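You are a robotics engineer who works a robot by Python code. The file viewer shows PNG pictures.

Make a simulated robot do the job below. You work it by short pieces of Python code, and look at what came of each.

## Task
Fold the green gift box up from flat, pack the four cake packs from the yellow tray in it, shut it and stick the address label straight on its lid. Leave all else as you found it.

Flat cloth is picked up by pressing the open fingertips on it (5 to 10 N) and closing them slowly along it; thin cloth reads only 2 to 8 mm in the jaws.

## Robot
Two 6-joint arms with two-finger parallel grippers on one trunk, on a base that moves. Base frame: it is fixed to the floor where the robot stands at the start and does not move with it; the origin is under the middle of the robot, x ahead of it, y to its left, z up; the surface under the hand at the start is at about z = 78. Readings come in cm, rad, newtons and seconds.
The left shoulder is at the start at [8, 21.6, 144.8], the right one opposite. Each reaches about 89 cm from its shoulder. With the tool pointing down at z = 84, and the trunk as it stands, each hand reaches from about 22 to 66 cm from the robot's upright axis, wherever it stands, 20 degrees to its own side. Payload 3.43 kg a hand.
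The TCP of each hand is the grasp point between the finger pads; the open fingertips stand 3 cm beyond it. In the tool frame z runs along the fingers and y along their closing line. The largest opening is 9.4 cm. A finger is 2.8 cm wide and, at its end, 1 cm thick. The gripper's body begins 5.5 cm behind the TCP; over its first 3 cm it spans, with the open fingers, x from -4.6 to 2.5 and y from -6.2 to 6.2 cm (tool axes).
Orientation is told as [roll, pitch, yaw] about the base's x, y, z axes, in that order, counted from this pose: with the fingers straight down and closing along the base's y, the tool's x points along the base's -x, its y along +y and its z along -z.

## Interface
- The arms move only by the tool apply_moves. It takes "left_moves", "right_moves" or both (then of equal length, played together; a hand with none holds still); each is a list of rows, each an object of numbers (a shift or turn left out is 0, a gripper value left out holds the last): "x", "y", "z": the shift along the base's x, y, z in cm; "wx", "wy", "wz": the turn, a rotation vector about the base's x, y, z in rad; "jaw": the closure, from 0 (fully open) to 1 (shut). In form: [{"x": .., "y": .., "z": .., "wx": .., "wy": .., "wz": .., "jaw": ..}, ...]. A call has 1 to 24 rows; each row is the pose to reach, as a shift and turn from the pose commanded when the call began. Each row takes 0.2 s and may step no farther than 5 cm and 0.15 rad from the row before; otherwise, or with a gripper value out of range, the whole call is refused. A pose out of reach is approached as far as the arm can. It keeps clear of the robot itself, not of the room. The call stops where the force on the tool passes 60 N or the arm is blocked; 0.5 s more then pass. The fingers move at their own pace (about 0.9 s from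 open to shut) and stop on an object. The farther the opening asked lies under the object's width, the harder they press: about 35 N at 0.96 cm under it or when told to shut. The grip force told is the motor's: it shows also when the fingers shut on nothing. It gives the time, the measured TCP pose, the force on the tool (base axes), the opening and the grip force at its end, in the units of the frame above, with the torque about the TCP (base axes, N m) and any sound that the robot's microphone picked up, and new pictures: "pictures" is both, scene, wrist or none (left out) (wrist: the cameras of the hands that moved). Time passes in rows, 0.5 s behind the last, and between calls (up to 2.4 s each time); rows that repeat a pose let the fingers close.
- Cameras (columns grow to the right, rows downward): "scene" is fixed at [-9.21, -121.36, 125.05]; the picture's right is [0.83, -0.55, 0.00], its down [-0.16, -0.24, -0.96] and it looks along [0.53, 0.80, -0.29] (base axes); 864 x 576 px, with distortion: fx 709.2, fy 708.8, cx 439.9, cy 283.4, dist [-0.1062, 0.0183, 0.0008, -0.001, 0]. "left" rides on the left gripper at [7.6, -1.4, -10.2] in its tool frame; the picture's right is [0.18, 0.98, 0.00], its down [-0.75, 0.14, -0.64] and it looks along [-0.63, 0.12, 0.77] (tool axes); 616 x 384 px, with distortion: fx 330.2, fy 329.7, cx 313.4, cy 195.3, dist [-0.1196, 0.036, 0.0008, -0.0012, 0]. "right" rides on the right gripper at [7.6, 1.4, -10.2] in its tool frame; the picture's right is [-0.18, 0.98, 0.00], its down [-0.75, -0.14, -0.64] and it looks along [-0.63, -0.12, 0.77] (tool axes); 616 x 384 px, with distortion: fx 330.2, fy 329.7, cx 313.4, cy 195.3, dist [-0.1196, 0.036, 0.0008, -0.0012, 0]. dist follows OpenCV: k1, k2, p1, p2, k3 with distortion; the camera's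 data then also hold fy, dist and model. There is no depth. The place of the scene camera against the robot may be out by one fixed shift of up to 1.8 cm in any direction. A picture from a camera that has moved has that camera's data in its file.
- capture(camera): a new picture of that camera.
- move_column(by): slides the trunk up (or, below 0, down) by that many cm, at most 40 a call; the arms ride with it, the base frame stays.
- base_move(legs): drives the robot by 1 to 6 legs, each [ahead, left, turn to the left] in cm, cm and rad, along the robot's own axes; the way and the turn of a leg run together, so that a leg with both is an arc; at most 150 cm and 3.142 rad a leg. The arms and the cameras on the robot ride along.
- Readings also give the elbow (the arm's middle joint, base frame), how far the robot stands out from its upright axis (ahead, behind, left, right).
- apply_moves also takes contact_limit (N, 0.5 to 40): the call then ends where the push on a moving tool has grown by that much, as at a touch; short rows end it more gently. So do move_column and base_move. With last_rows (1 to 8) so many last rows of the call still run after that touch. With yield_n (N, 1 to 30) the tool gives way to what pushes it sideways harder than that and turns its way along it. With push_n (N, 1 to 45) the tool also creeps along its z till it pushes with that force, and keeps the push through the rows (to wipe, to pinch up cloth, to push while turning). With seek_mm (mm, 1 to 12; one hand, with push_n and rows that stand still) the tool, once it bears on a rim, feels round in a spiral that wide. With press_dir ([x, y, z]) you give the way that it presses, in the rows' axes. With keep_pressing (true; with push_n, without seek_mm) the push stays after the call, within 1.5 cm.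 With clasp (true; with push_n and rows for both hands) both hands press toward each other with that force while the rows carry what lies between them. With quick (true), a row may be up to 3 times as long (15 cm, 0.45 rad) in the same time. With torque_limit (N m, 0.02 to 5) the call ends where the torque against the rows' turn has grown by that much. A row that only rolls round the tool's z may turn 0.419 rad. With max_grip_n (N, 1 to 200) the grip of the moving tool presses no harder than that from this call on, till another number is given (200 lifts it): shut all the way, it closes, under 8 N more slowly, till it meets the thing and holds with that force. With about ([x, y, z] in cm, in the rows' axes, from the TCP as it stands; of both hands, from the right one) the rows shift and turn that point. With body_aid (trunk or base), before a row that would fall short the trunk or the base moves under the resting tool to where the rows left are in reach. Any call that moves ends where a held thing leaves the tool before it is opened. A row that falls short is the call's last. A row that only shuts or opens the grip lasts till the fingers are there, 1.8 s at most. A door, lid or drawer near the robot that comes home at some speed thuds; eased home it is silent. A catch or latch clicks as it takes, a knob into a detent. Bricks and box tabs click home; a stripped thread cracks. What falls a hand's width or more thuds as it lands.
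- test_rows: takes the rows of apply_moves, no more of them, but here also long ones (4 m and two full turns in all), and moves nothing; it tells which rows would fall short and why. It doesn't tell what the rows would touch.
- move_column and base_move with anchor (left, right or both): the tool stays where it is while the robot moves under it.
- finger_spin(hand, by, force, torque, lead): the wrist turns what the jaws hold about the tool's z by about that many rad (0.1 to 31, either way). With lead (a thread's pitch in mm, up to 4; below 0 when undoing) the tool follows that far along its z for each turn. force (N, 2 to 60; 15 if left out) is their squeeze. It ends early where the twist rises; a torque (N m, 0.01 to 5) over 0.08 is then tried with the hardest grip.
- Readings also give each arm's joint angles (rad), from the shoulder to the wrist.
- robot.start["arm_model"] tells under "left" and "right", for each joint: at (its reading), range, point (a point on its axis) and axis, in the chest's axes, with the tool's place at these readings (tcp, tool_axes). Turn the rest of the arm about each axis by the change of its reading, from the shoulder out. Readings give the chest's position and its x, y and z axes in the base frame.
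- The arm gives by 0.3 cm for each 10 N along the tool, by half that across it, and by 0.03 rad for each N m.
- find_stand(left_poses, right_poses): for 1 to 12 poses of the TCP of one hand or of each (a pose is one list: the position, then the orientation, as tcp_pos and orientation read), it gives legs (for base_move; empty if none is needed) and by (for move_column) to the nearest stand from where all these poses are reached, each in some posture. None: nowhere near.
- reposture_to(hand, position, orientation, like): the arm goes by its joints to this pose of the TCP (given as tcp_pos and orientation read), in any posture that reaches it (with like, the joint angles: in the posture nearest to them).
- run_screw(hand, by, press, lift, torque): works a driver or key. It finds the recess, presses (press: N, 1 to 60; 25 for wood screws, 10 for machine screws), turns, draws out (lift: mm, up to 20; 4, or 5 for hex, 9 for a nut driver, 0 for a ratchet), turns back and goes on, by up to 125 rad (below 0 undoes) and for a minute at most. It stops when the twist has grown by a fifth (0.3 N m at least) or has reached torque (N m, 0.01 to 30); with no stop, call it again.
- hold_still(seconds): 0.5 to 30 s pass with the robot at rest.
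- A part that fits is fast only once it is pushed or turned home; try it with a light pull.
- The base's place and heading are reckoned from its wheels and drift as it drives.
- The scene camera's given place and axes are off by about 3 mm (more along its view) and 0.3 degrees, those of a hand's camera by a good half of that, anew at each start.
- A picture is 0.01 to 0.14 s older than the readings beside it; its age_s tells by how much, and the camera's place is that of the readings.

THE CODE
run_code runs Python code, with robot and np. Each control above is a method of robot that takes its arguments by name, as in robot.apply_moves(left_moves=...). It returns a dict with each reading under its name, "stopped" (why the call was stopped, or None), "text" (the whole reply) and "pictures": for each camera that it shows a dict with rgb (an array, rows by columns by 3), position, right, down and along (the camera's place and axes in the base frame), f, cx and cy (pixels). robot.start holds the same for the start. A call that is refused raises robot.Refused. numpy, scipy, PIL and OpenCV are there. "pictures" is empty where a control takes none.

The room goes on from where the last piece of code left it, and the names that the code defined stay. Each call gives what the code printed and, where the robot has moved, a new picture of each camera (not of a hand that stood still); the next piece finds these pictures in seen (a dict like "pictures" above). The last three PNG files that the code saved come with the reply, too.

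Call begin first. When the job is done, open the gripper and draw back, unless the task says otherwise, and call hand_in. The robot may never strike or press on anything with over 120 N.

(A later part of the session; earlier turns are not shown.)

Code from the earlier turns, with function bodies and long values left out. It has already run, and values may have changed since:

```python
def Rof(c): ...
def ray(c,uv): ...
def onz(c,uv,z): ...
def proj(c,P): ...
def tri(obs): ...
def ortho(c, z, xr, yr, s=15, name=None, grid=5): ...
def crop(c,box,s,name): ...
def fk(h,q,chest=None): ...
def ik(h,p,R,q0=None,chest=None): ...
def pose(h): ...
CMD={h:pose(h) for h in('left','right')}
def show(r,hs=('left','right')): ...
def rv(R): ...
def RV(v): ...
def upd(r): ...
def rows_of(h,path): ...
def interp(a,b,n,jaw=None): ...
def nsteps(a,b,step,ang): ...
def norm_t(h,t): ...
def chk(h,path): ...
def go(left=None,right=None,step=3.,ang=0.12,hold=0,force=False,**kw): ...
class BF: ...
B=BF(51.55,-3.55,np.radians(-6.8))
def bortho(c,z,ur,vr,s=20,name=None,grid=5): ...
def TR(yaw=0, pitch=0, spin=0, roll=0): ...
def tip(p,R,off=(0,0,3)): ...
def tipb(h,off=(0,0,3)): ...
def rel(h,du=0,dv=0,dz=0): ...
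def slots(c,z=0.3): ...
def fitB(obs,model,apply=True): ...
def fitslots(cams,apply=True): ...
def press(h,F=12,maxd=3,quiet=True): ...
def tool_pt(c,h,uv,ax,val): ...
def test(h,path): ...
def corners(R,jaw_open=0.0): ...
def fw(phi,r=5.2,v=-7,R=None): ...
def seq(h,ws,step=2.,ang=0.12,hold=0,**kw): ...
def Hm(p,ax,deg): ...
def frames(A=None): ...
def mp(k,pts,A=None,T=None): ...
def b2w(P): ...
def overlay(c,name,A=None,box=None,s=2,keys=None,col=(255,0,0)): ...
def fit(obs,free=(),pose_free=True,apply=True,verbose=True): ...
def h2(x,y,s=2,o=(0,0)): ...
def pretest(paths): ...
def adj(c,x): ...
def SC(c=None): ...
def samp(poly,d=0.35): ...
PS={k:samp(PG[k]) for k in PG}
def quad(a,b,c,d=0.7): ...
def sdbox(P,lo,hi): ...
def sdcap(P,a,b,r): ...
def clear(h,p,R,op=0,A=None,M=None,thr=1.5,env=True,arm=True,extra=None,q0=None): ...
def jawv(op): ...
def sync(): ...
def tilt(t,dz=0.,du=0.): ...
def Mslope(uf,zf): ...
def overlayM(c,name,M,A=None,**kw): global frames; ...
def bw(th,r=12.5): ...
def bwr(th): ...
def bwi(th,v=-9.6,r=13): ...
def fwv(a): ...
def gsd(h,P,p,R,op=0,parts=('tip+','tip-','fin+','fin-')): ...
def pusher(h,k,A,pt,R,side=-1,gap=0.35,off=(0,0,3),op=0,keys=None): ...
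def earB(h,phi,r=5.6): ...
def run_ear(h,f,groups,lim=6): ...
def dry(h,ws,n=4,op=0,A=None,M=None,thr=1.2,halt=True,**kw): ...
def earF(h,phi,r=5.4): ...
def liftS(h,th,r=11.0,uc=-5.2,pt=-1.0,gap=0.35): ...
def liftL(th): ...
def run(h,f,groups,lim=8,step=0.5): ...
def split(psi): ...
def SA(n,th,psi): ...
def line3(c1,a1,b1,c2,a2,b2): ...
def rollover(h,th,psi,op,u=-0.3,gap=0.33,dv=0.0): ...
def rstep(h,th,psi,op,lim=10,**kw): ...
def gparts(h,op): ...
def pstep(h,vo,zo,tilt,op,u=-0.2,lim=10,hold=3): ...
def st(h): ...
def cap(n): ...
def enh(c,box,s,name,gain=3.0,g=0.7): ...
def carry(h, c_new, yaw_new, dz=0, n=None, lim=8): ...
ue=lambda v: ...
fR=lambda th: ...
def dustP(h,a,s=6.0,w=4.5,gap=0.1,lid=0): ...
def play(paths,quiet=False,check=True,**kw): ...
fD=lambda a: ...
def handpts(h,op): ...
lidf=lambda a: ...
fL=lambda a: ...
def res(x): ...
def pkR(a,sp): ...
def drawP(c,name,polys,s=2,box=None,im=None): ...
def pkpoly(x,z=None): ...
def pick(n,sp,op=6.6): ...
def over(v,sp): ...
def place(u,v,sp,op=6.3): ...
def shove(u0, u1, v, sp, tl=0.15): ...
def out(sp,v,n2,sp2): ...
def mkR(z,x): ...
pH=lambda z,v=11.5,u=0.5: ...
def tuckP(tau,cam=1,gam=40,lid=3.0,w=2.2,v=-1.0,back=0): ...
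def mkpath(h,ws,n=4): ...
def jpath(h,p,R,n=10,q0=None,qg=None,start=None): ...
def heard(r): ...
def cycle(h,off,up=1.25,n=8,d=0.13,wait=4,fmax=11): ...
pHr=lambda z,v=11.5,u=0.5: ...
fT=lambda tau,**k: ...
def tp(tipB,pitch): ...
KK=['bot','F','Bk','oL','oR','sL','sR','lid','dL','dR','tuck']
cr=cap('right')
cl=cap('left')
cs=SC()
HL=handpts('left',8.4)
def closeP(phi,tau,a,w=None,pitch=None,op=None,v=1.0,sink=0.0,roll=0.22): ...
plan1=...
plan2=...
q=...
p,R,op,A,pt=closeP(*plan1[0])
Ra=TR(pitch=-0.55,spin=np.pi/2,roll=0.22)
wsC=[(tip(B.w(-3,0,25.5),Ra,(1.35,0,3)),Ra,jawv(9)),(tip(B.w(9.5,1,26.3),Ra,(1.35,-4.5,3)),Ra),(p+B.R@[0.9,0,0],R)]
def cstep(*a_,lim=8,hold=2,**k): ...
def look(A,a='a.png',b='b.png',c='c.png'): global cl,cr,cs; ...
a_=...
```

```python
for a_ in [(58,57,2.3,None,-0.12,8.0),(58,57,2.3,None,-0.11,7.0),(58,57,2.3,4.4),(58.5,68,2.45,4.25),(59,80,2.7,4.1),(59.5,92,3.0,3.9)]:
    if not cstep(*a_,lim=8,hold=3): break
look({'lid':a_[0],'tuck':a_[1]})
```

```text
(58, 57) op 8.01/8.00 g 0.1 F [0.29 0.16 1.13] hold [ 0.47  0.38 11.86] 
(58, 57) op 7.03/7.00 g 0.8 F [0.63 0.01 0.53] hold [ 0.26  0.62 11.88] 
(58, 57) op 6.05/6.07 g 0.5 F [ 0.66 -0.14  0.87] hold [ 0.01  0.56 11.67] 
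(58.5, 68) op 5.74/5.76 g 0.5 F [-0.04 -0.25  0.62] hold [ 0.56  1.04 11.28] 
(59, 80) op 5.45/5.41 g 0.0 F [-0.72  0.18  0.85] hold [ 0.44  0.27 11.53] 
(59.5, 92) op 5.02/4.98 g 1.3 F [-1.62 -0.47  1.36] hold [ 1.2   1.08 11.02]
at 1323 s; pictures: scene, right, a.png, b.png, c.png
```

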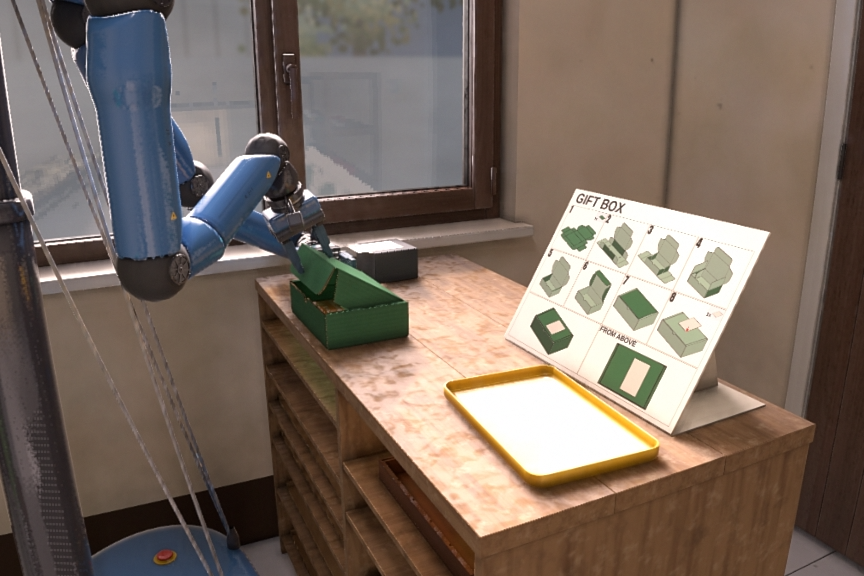

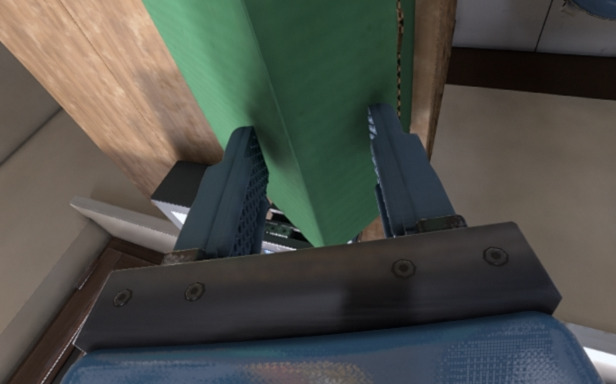

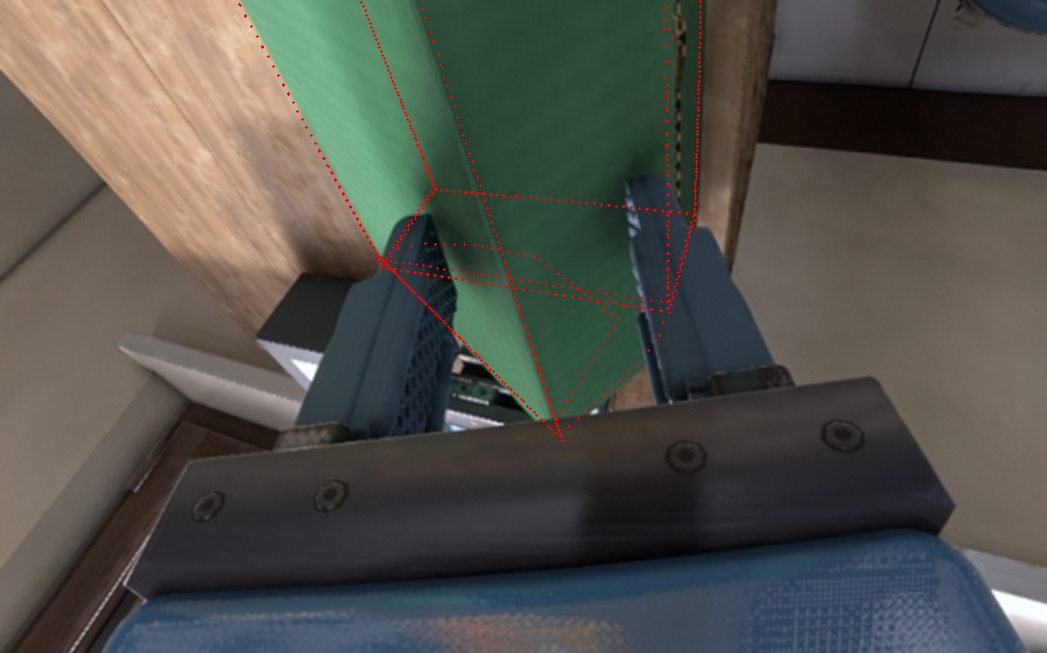

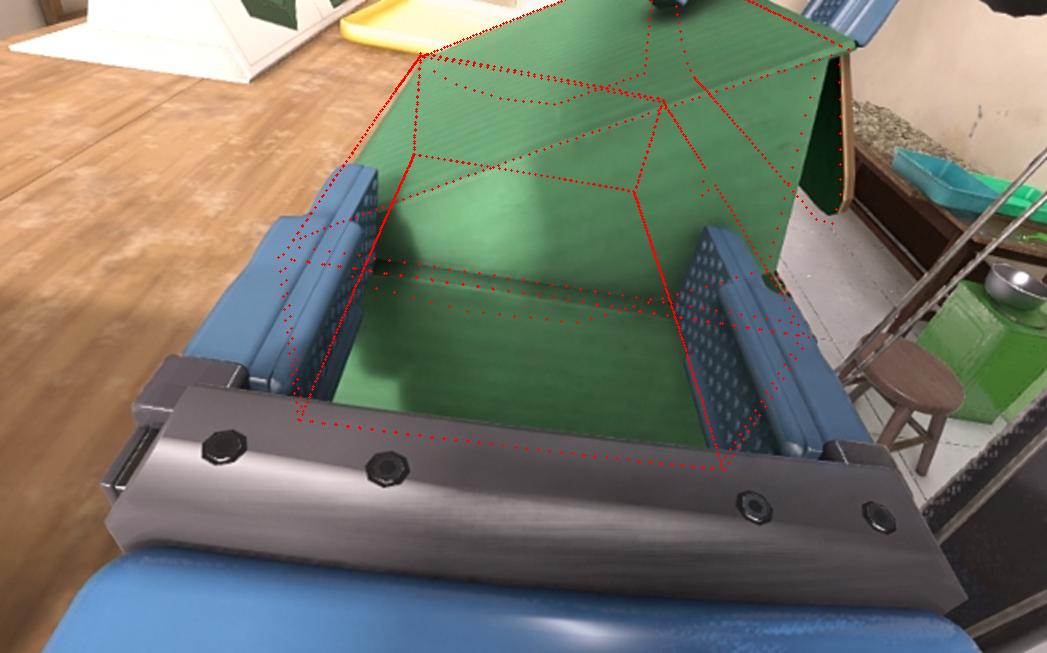

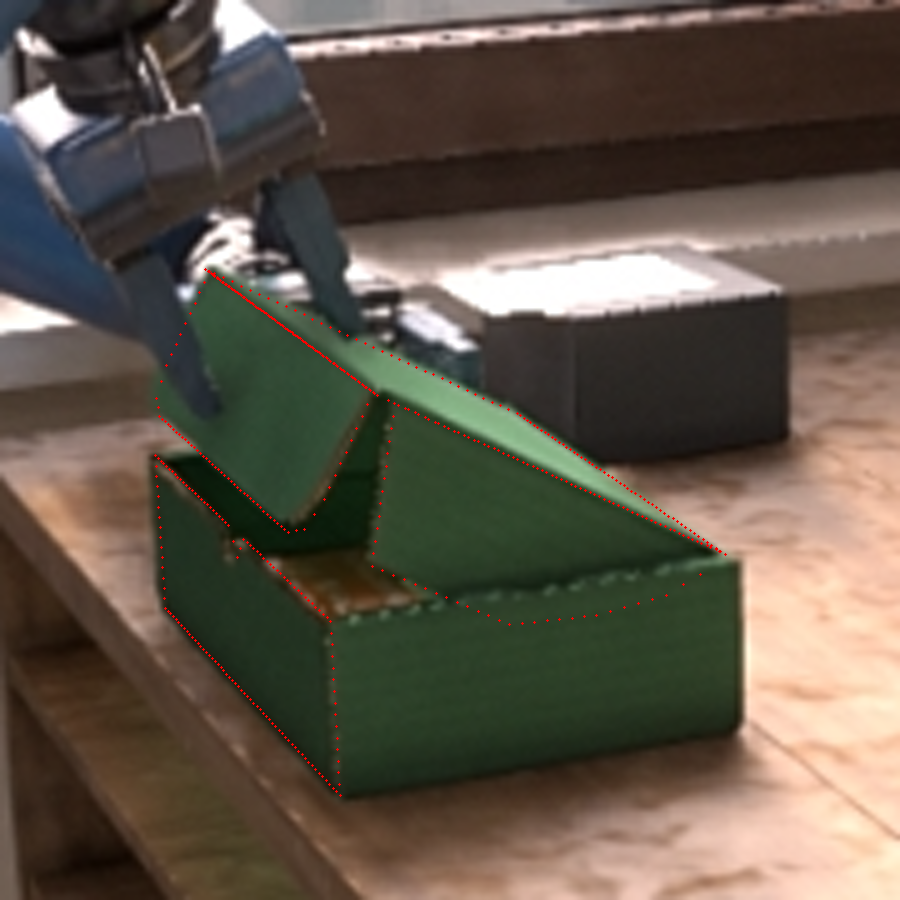

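```python
for a_ in [(60,101,3.4,3.7),(61,107,3.7,3.5),(63,108,3.8,3.35),(65,108,3.9,3.2)]:
    if not cstep(*a_,lim=8,hold=3): break
look({'lid':a_[0],'tuck':a_[1]})
```

```text
(60, 101) op 4.66/4.68 g 1.6 F [-3.14 -0.81  2.03] hold [ 1.02  0.79 11.13] 
(61, 107) op 4.49/4.45 g 1.9 F [-2.81 -0.24  1.25] hold [ 0.12  0.43 10.99] 
(63, 108) op 4.47/4.38 g 2.7 F [-3.58 -0.74  2.94] hold [ 0.76  0.74 10.81] 
(65, 108) op 4.51/4.37 g 2.6 F [-2.89 -0.79  3.17] hold [ 0.77  0.39 11.21]
at 1328 s; pictures: scene, right, a.png, b.png, c.png
```

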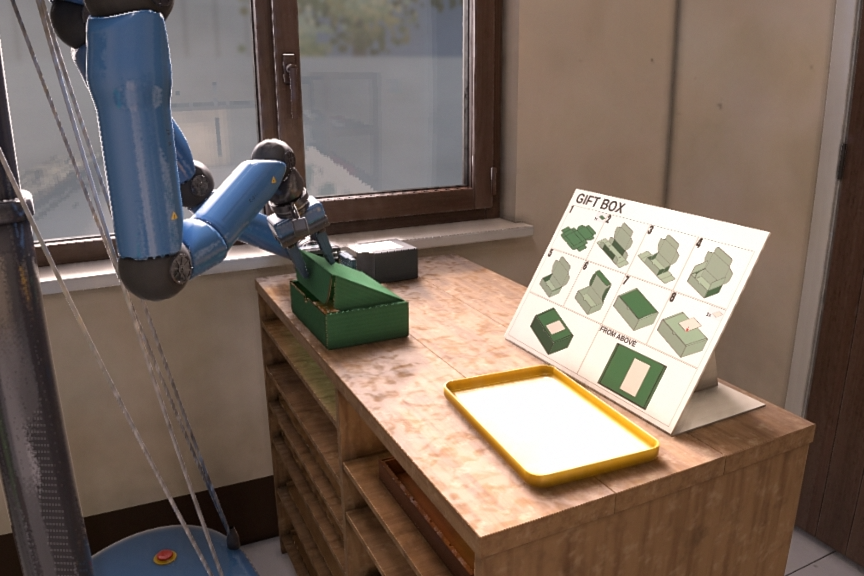

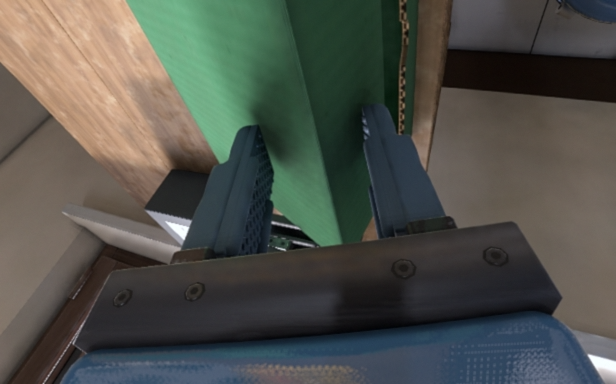

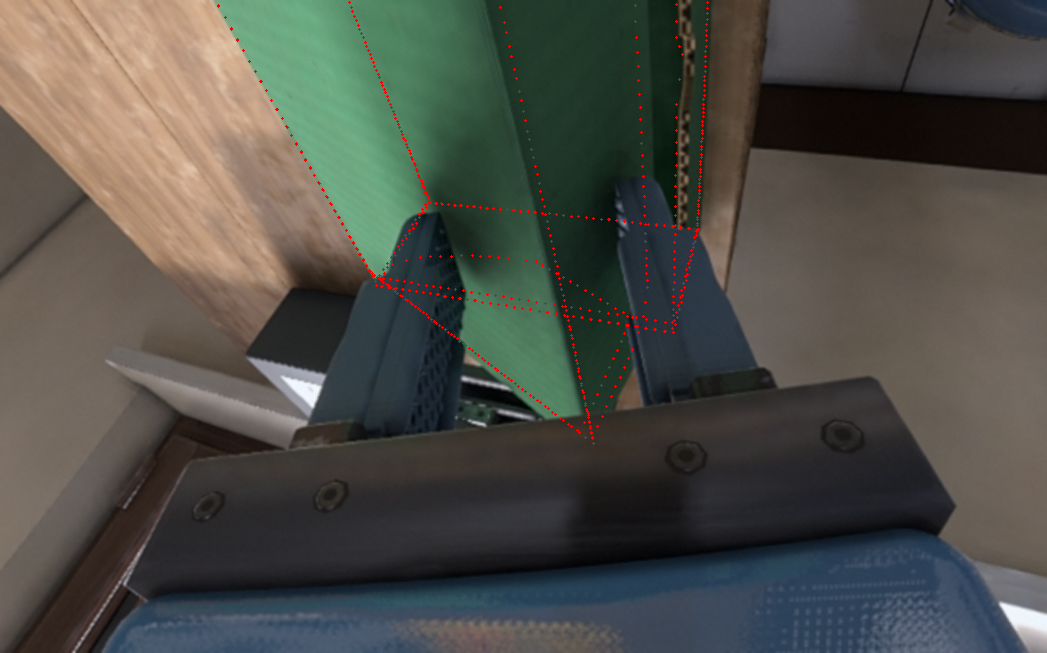

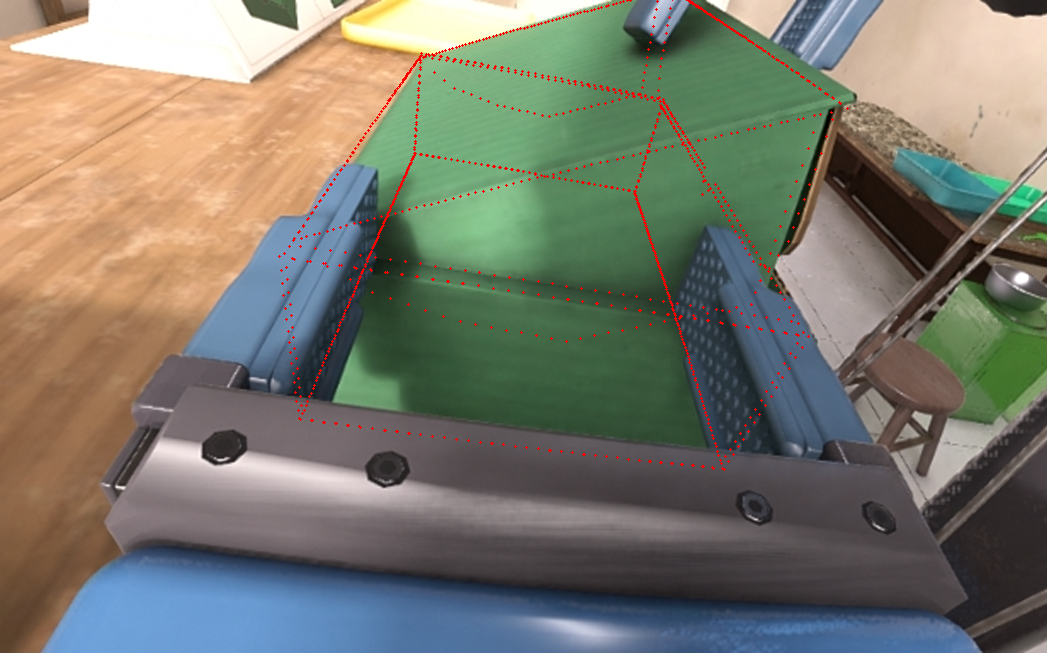

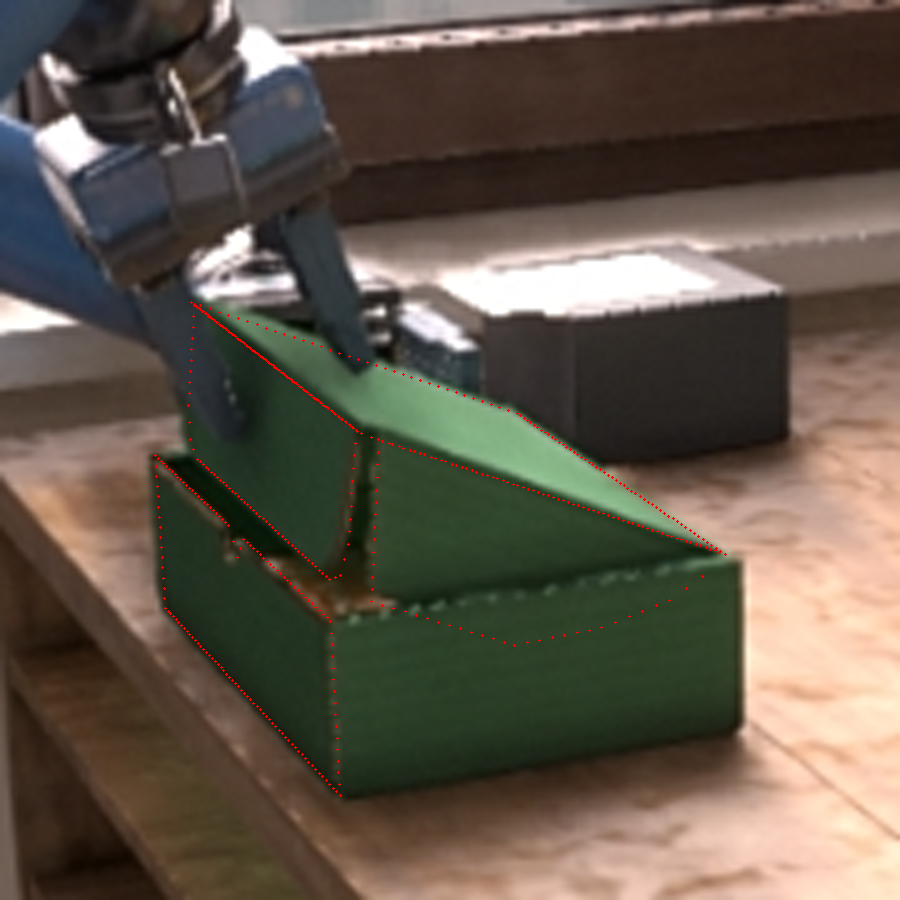

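```python
ok=True
for a_ in [(68,108,4,3.05),(71,108,4,2.85),(73.5,108,4,2.7),(73.5,104,4,None,-0.41,4.8),(73.5,100,4,None,-0.38,5.8),(73.5,100,4,None,-0.33,7.0)]:
    if not cstep(*a_,lim=7,hold=3): ok=False; break
look({'lid':a_[0],'tuck':a_[1]})
```

```text
(68, 108) op 4.51/4.37 g 3.0 F [-3.23 -0.56  3.37] hold [ 0.54  0.56 11.1 ] 
  >> stopped in row 4 (right hand): the held thing left the tool; the commanded pose is now the measured one
(71, 108) op 4.32/4.29 g 3.4 F [-3.18  0.2   2.57] hold [ 0.67  0.41 11.24] STOP
at 1331 s; pictures: scene, right, left, a.png, b.png, c.png
```

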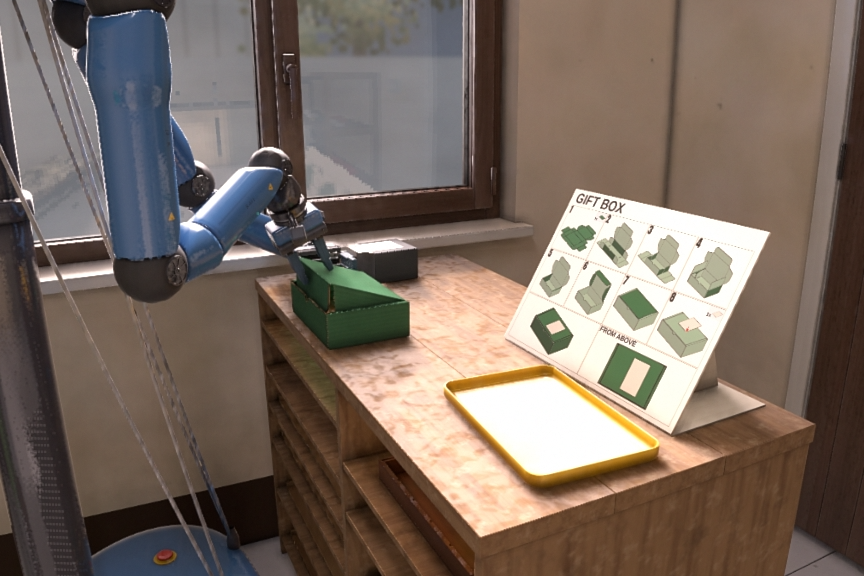

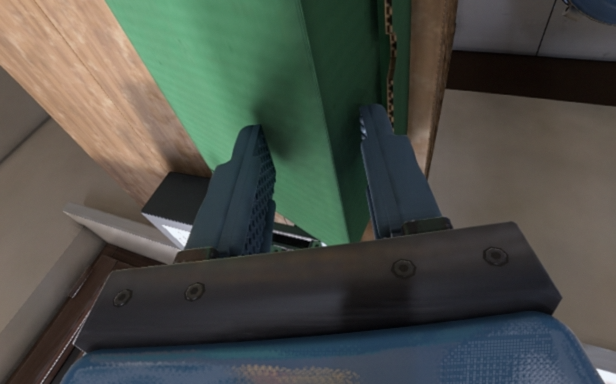

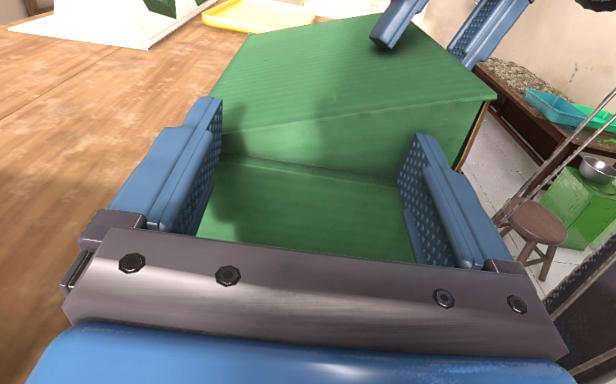

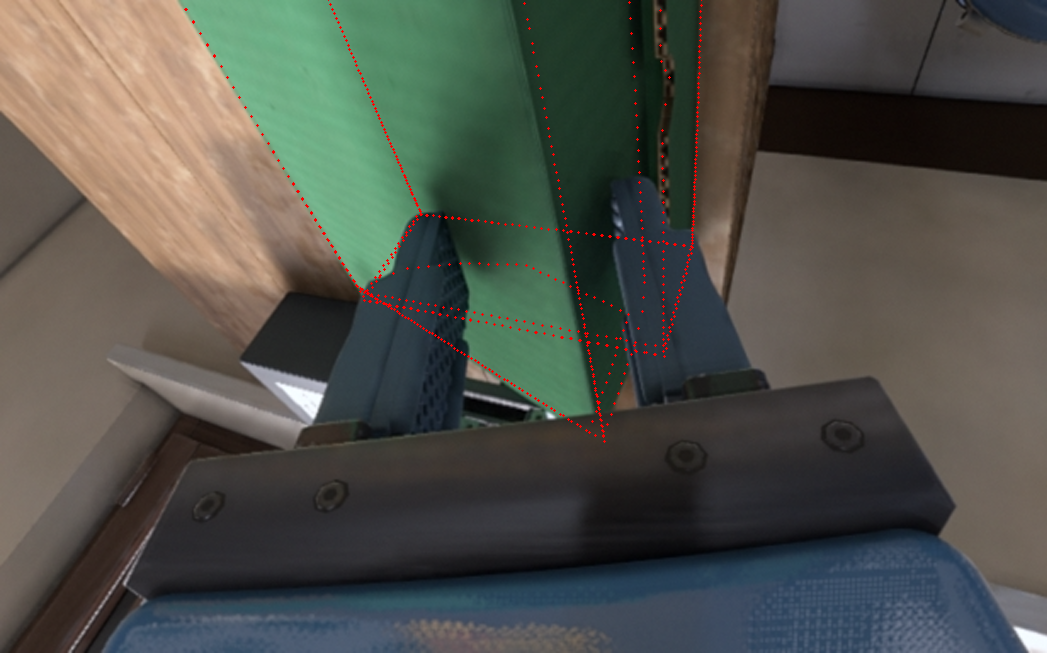

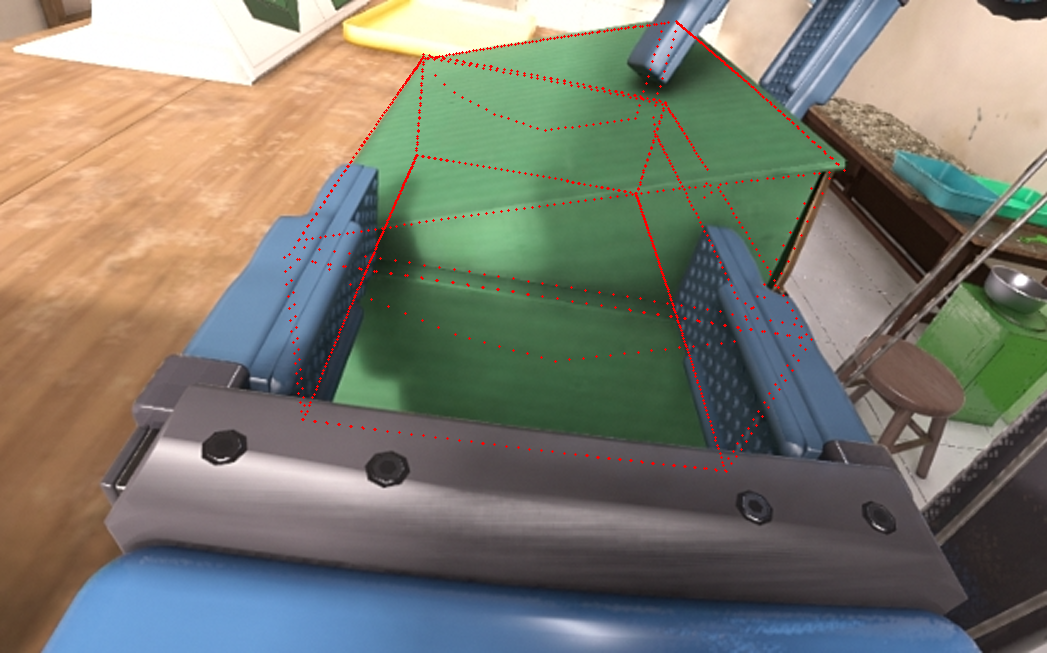

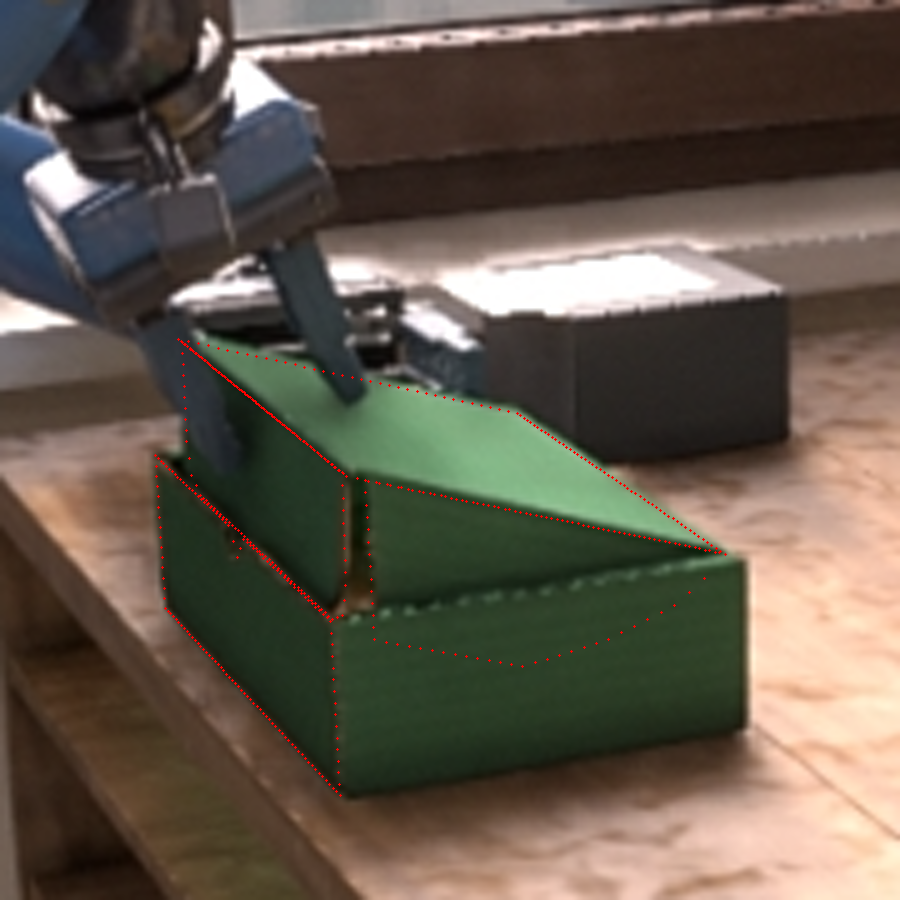

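```python
ok=True
for a_ in [(73,108,4.1,2.75),(75,107,4.2,2.5),(75,104,4.2,None,-0.38,4.9),(75,100,4.2,None,-0.36,5.8),(75,100,4.2,None,-0.33,7.0)]:
    if not cstep(*a_,lim=7,hold=3): ok=False; break
look({'lid':a_[0],'tuck':a_[1]})
```

```text
(73, 108) op 4.29/4.33 g 2.4 F [-2.87  1.36  2.94] hold [ 1.25 -0.39  2.49] 
(75, 107) op 4.40/4.37 g 1.1 F [-0.17 -0.18  1.23] hold [ 0.28 -0.32  3.56] 
(75, 104) op 4.90/4.90 g 0.0 F [-0.09  0.22 -0.1 ] hold [ 0.27 -0.35  4.06] 
(75, 100) op 5.78/5.80 g 0.0 F [ 0.09 -0.25  0.01] hold [-0.01 -0.2   4.13] 
(75, 100) op 7.00/7.00 g 0.1 F [-0.34 -0.1  -0.36] hold [ 0.41 -0.3   4.14]
at 1337 s; pictures: scene, right, left, a.png, b.png, c.png
```

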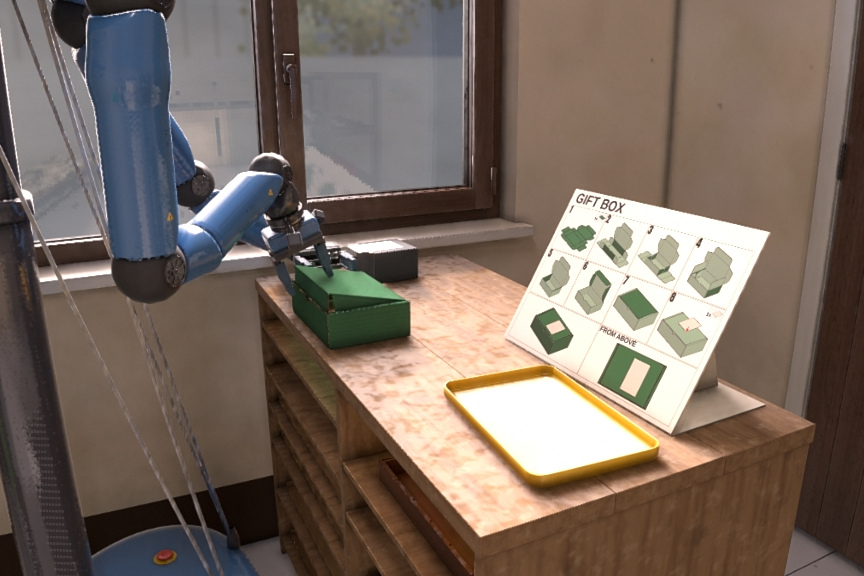

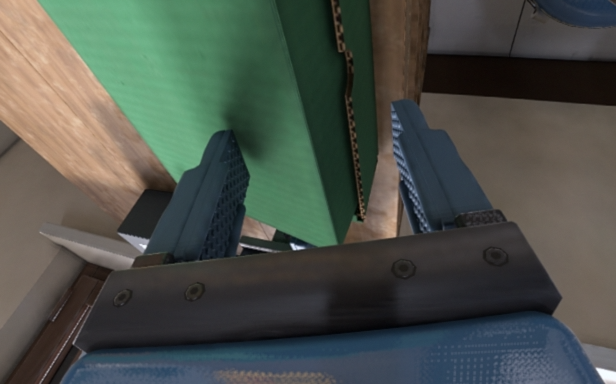

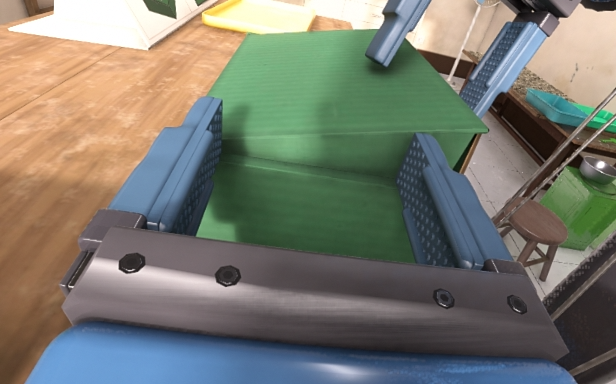

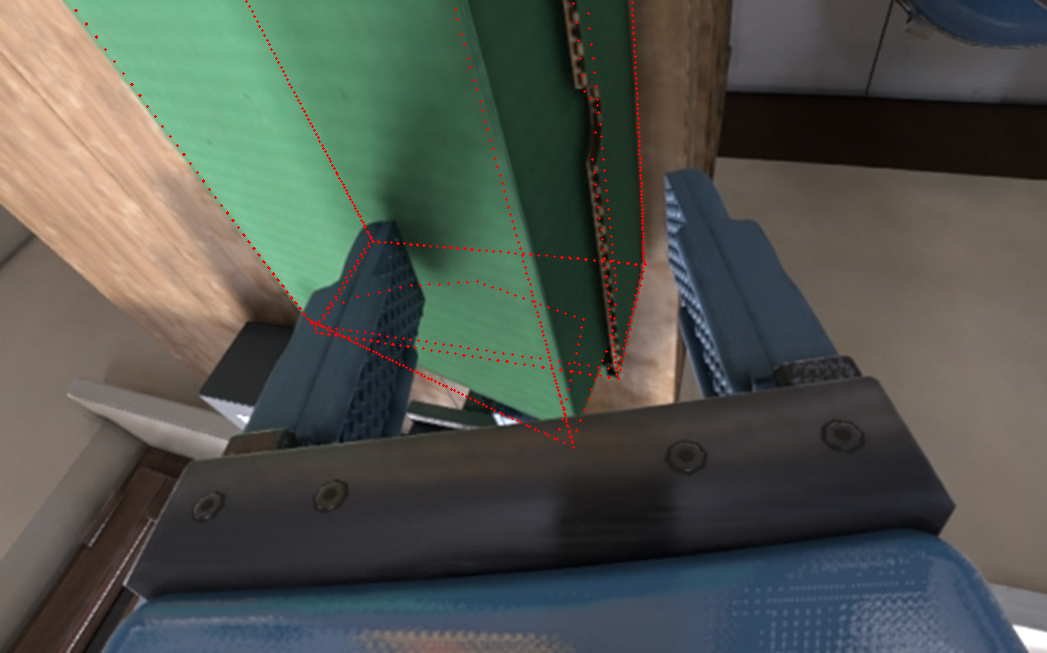

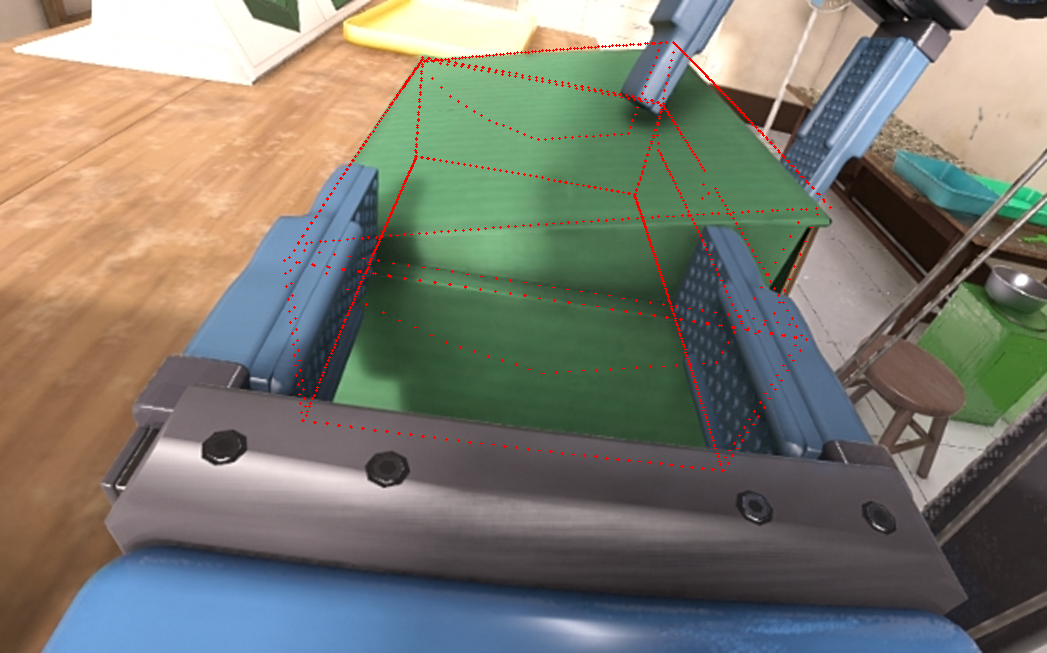

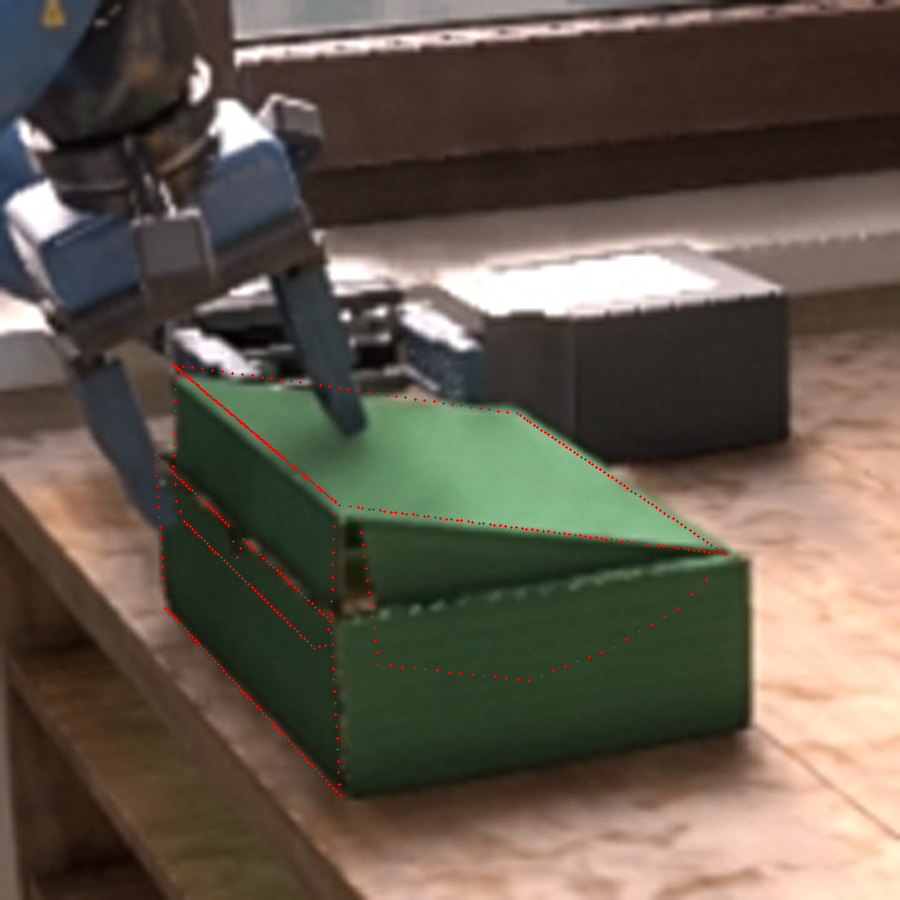

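```python
CMD['left']=pose('left')
B.set(*B.w(0.15,0,0)[:2],B.yaw)
for a_ in [(78,98,3.8,None,-0.3,7.5),(81,96,3.5,None,-0.27,7.5),(84,94,3.2,None,-0.24,7.5),(87,92,3.0,None,-0.22,7.5),(89,91,3.0,None,-0.2,7.5),(90,90,3.0,None,-0.2,7.5),(91,90,3.0,None,-0.2,7.5)]:
    if not cstep(*a_,lim=8,hold=3): break
    print('   ',tipb('right',(1.35,-3.75,3)))
look({'lid':90,'tuck':90})
```

```text
(78, 98) op 7.53/7.50 g 0.8 F [1.15 0.82 1.82] hold [ 0.08 -0.58  3.98] 
    [-3.47  0.83  9.07]
(81, 96) op 7.52/7.50 g 0.4 F [ 1.01 -0.05  1.24] hold [ 0.05 -0.21  3.53] 
    [-3.93  0.89  8.43]
(84, 94) op 7.52/7.50 g 0.6 F [0.4  0.16 1.4 ] hold [ 0.17 -0.42  3.79] 
    [-4.34  0.86  7.8 ]
(87, 92) op 7.52/7.50 g 0.5 F [0.86 0.06 1.31] hold [ 0.55 -0.12  3.43] 
    [-4.41  1.08  7.12]
(89, 91) op 7.52/7.50 g 0.1 F [ 0.75 -0.63  1.06] hold [0.02 0.04 3.65] 
    [-4.52  1.04  6.76]
(90, 90) op 7.49/7.50 g 0.5 F [ 0.29 -0.01  0.98] hold [-0.04 -0.52  3.79] 
    [-4.56  0.93  6.57]
(91, 90) op 7.49/7.50 g 0.3 F [0.34 0.98 1.11] hold [ 0.32 -0.28  3.97] 
    [-4.55  0.98  6.39]
at 1345 s; pictures: scene, right, a.png, b.png, c.png
```

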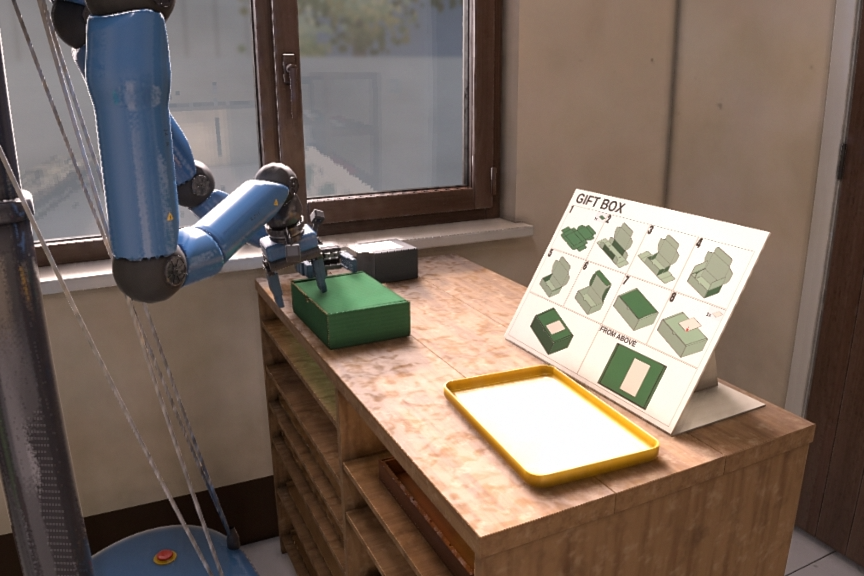

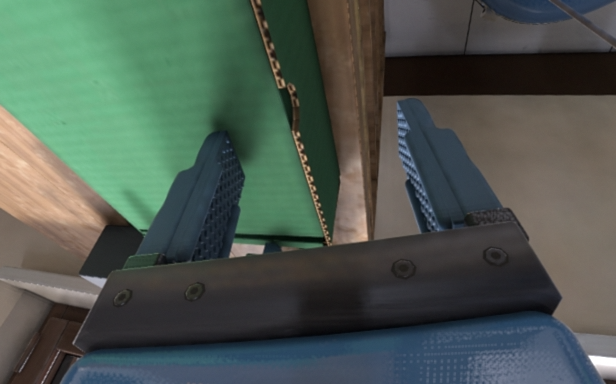

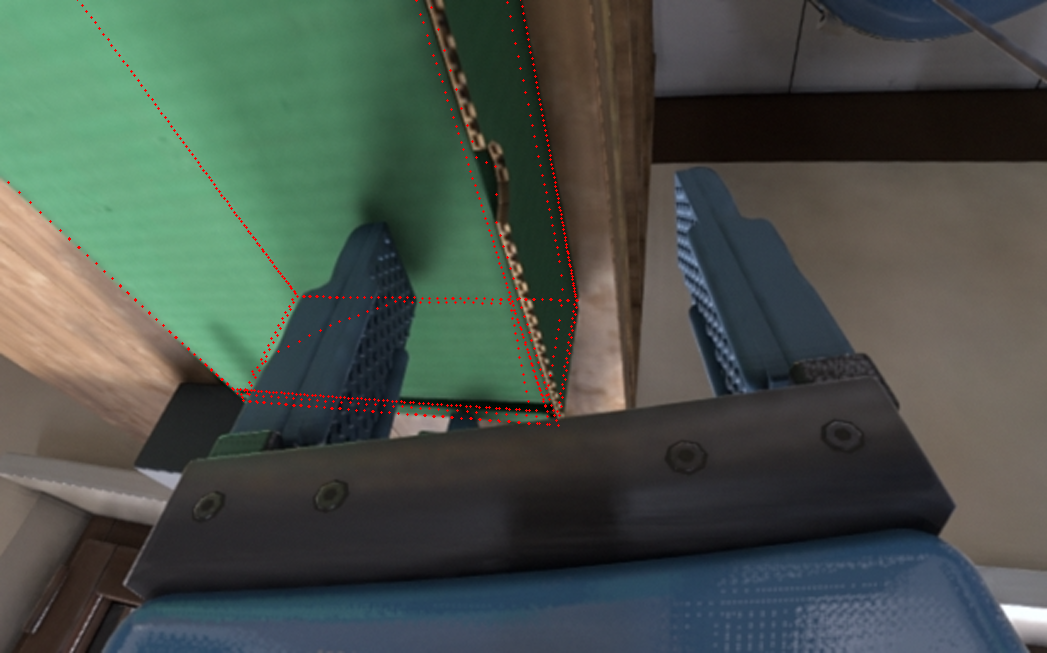

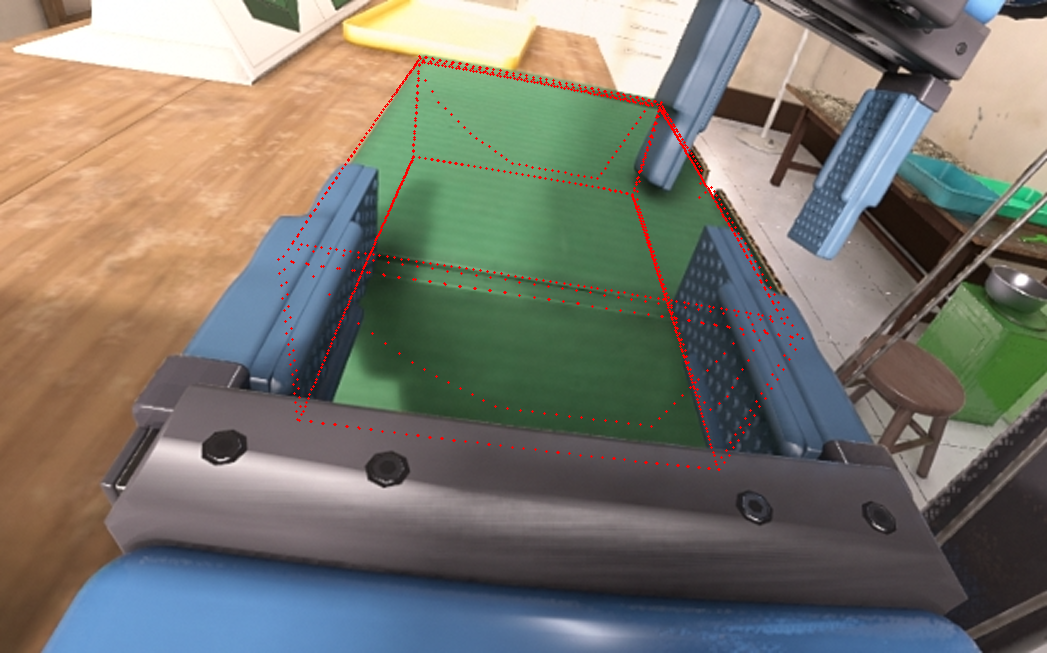

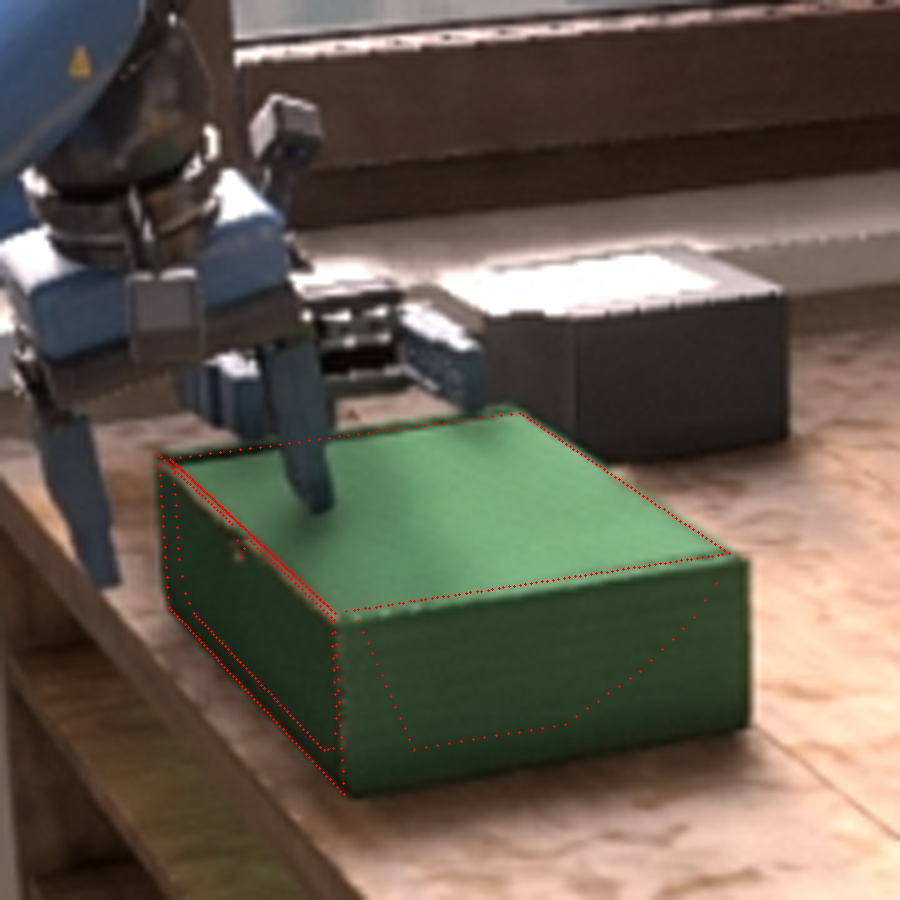

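```python
for dz in (0.3,0.3,0.4,1.0,2.0):
    r=go(right=(rel('right',dz=dz),),step=0.4,hold=2,quiet=True); print(tipb('right',(1.35,-3.75,3)),r['right_mean force'])
l0=cap('left'); s0_=SC()
r=upd(robot.hold_still(seconds=20)); print(heard(r))
look({'lid':90,'tuck':90})
print(np.abs(l0['rgb'].astype(int)-cl['rgb']).max(2).mean())
```

```text
[-4.64  0.93  6.7 ] [0.17, -0.09, -0.21]
[-4.58  1.07  6.95] [0.17, -0.09, -0.27]
[-4.51  1.11  7.44] [0.11, -0.03, -0.19]
[-4.51  1.03  8.4 ] [-0.03, -0.05, 0.22]
[-4.59  0.87 10.31] [-0.12, 0.4, 0.29]
[]
10.037464488636363
at 1370 s; pictures: scene, right, a.png, b.png, c.png
```

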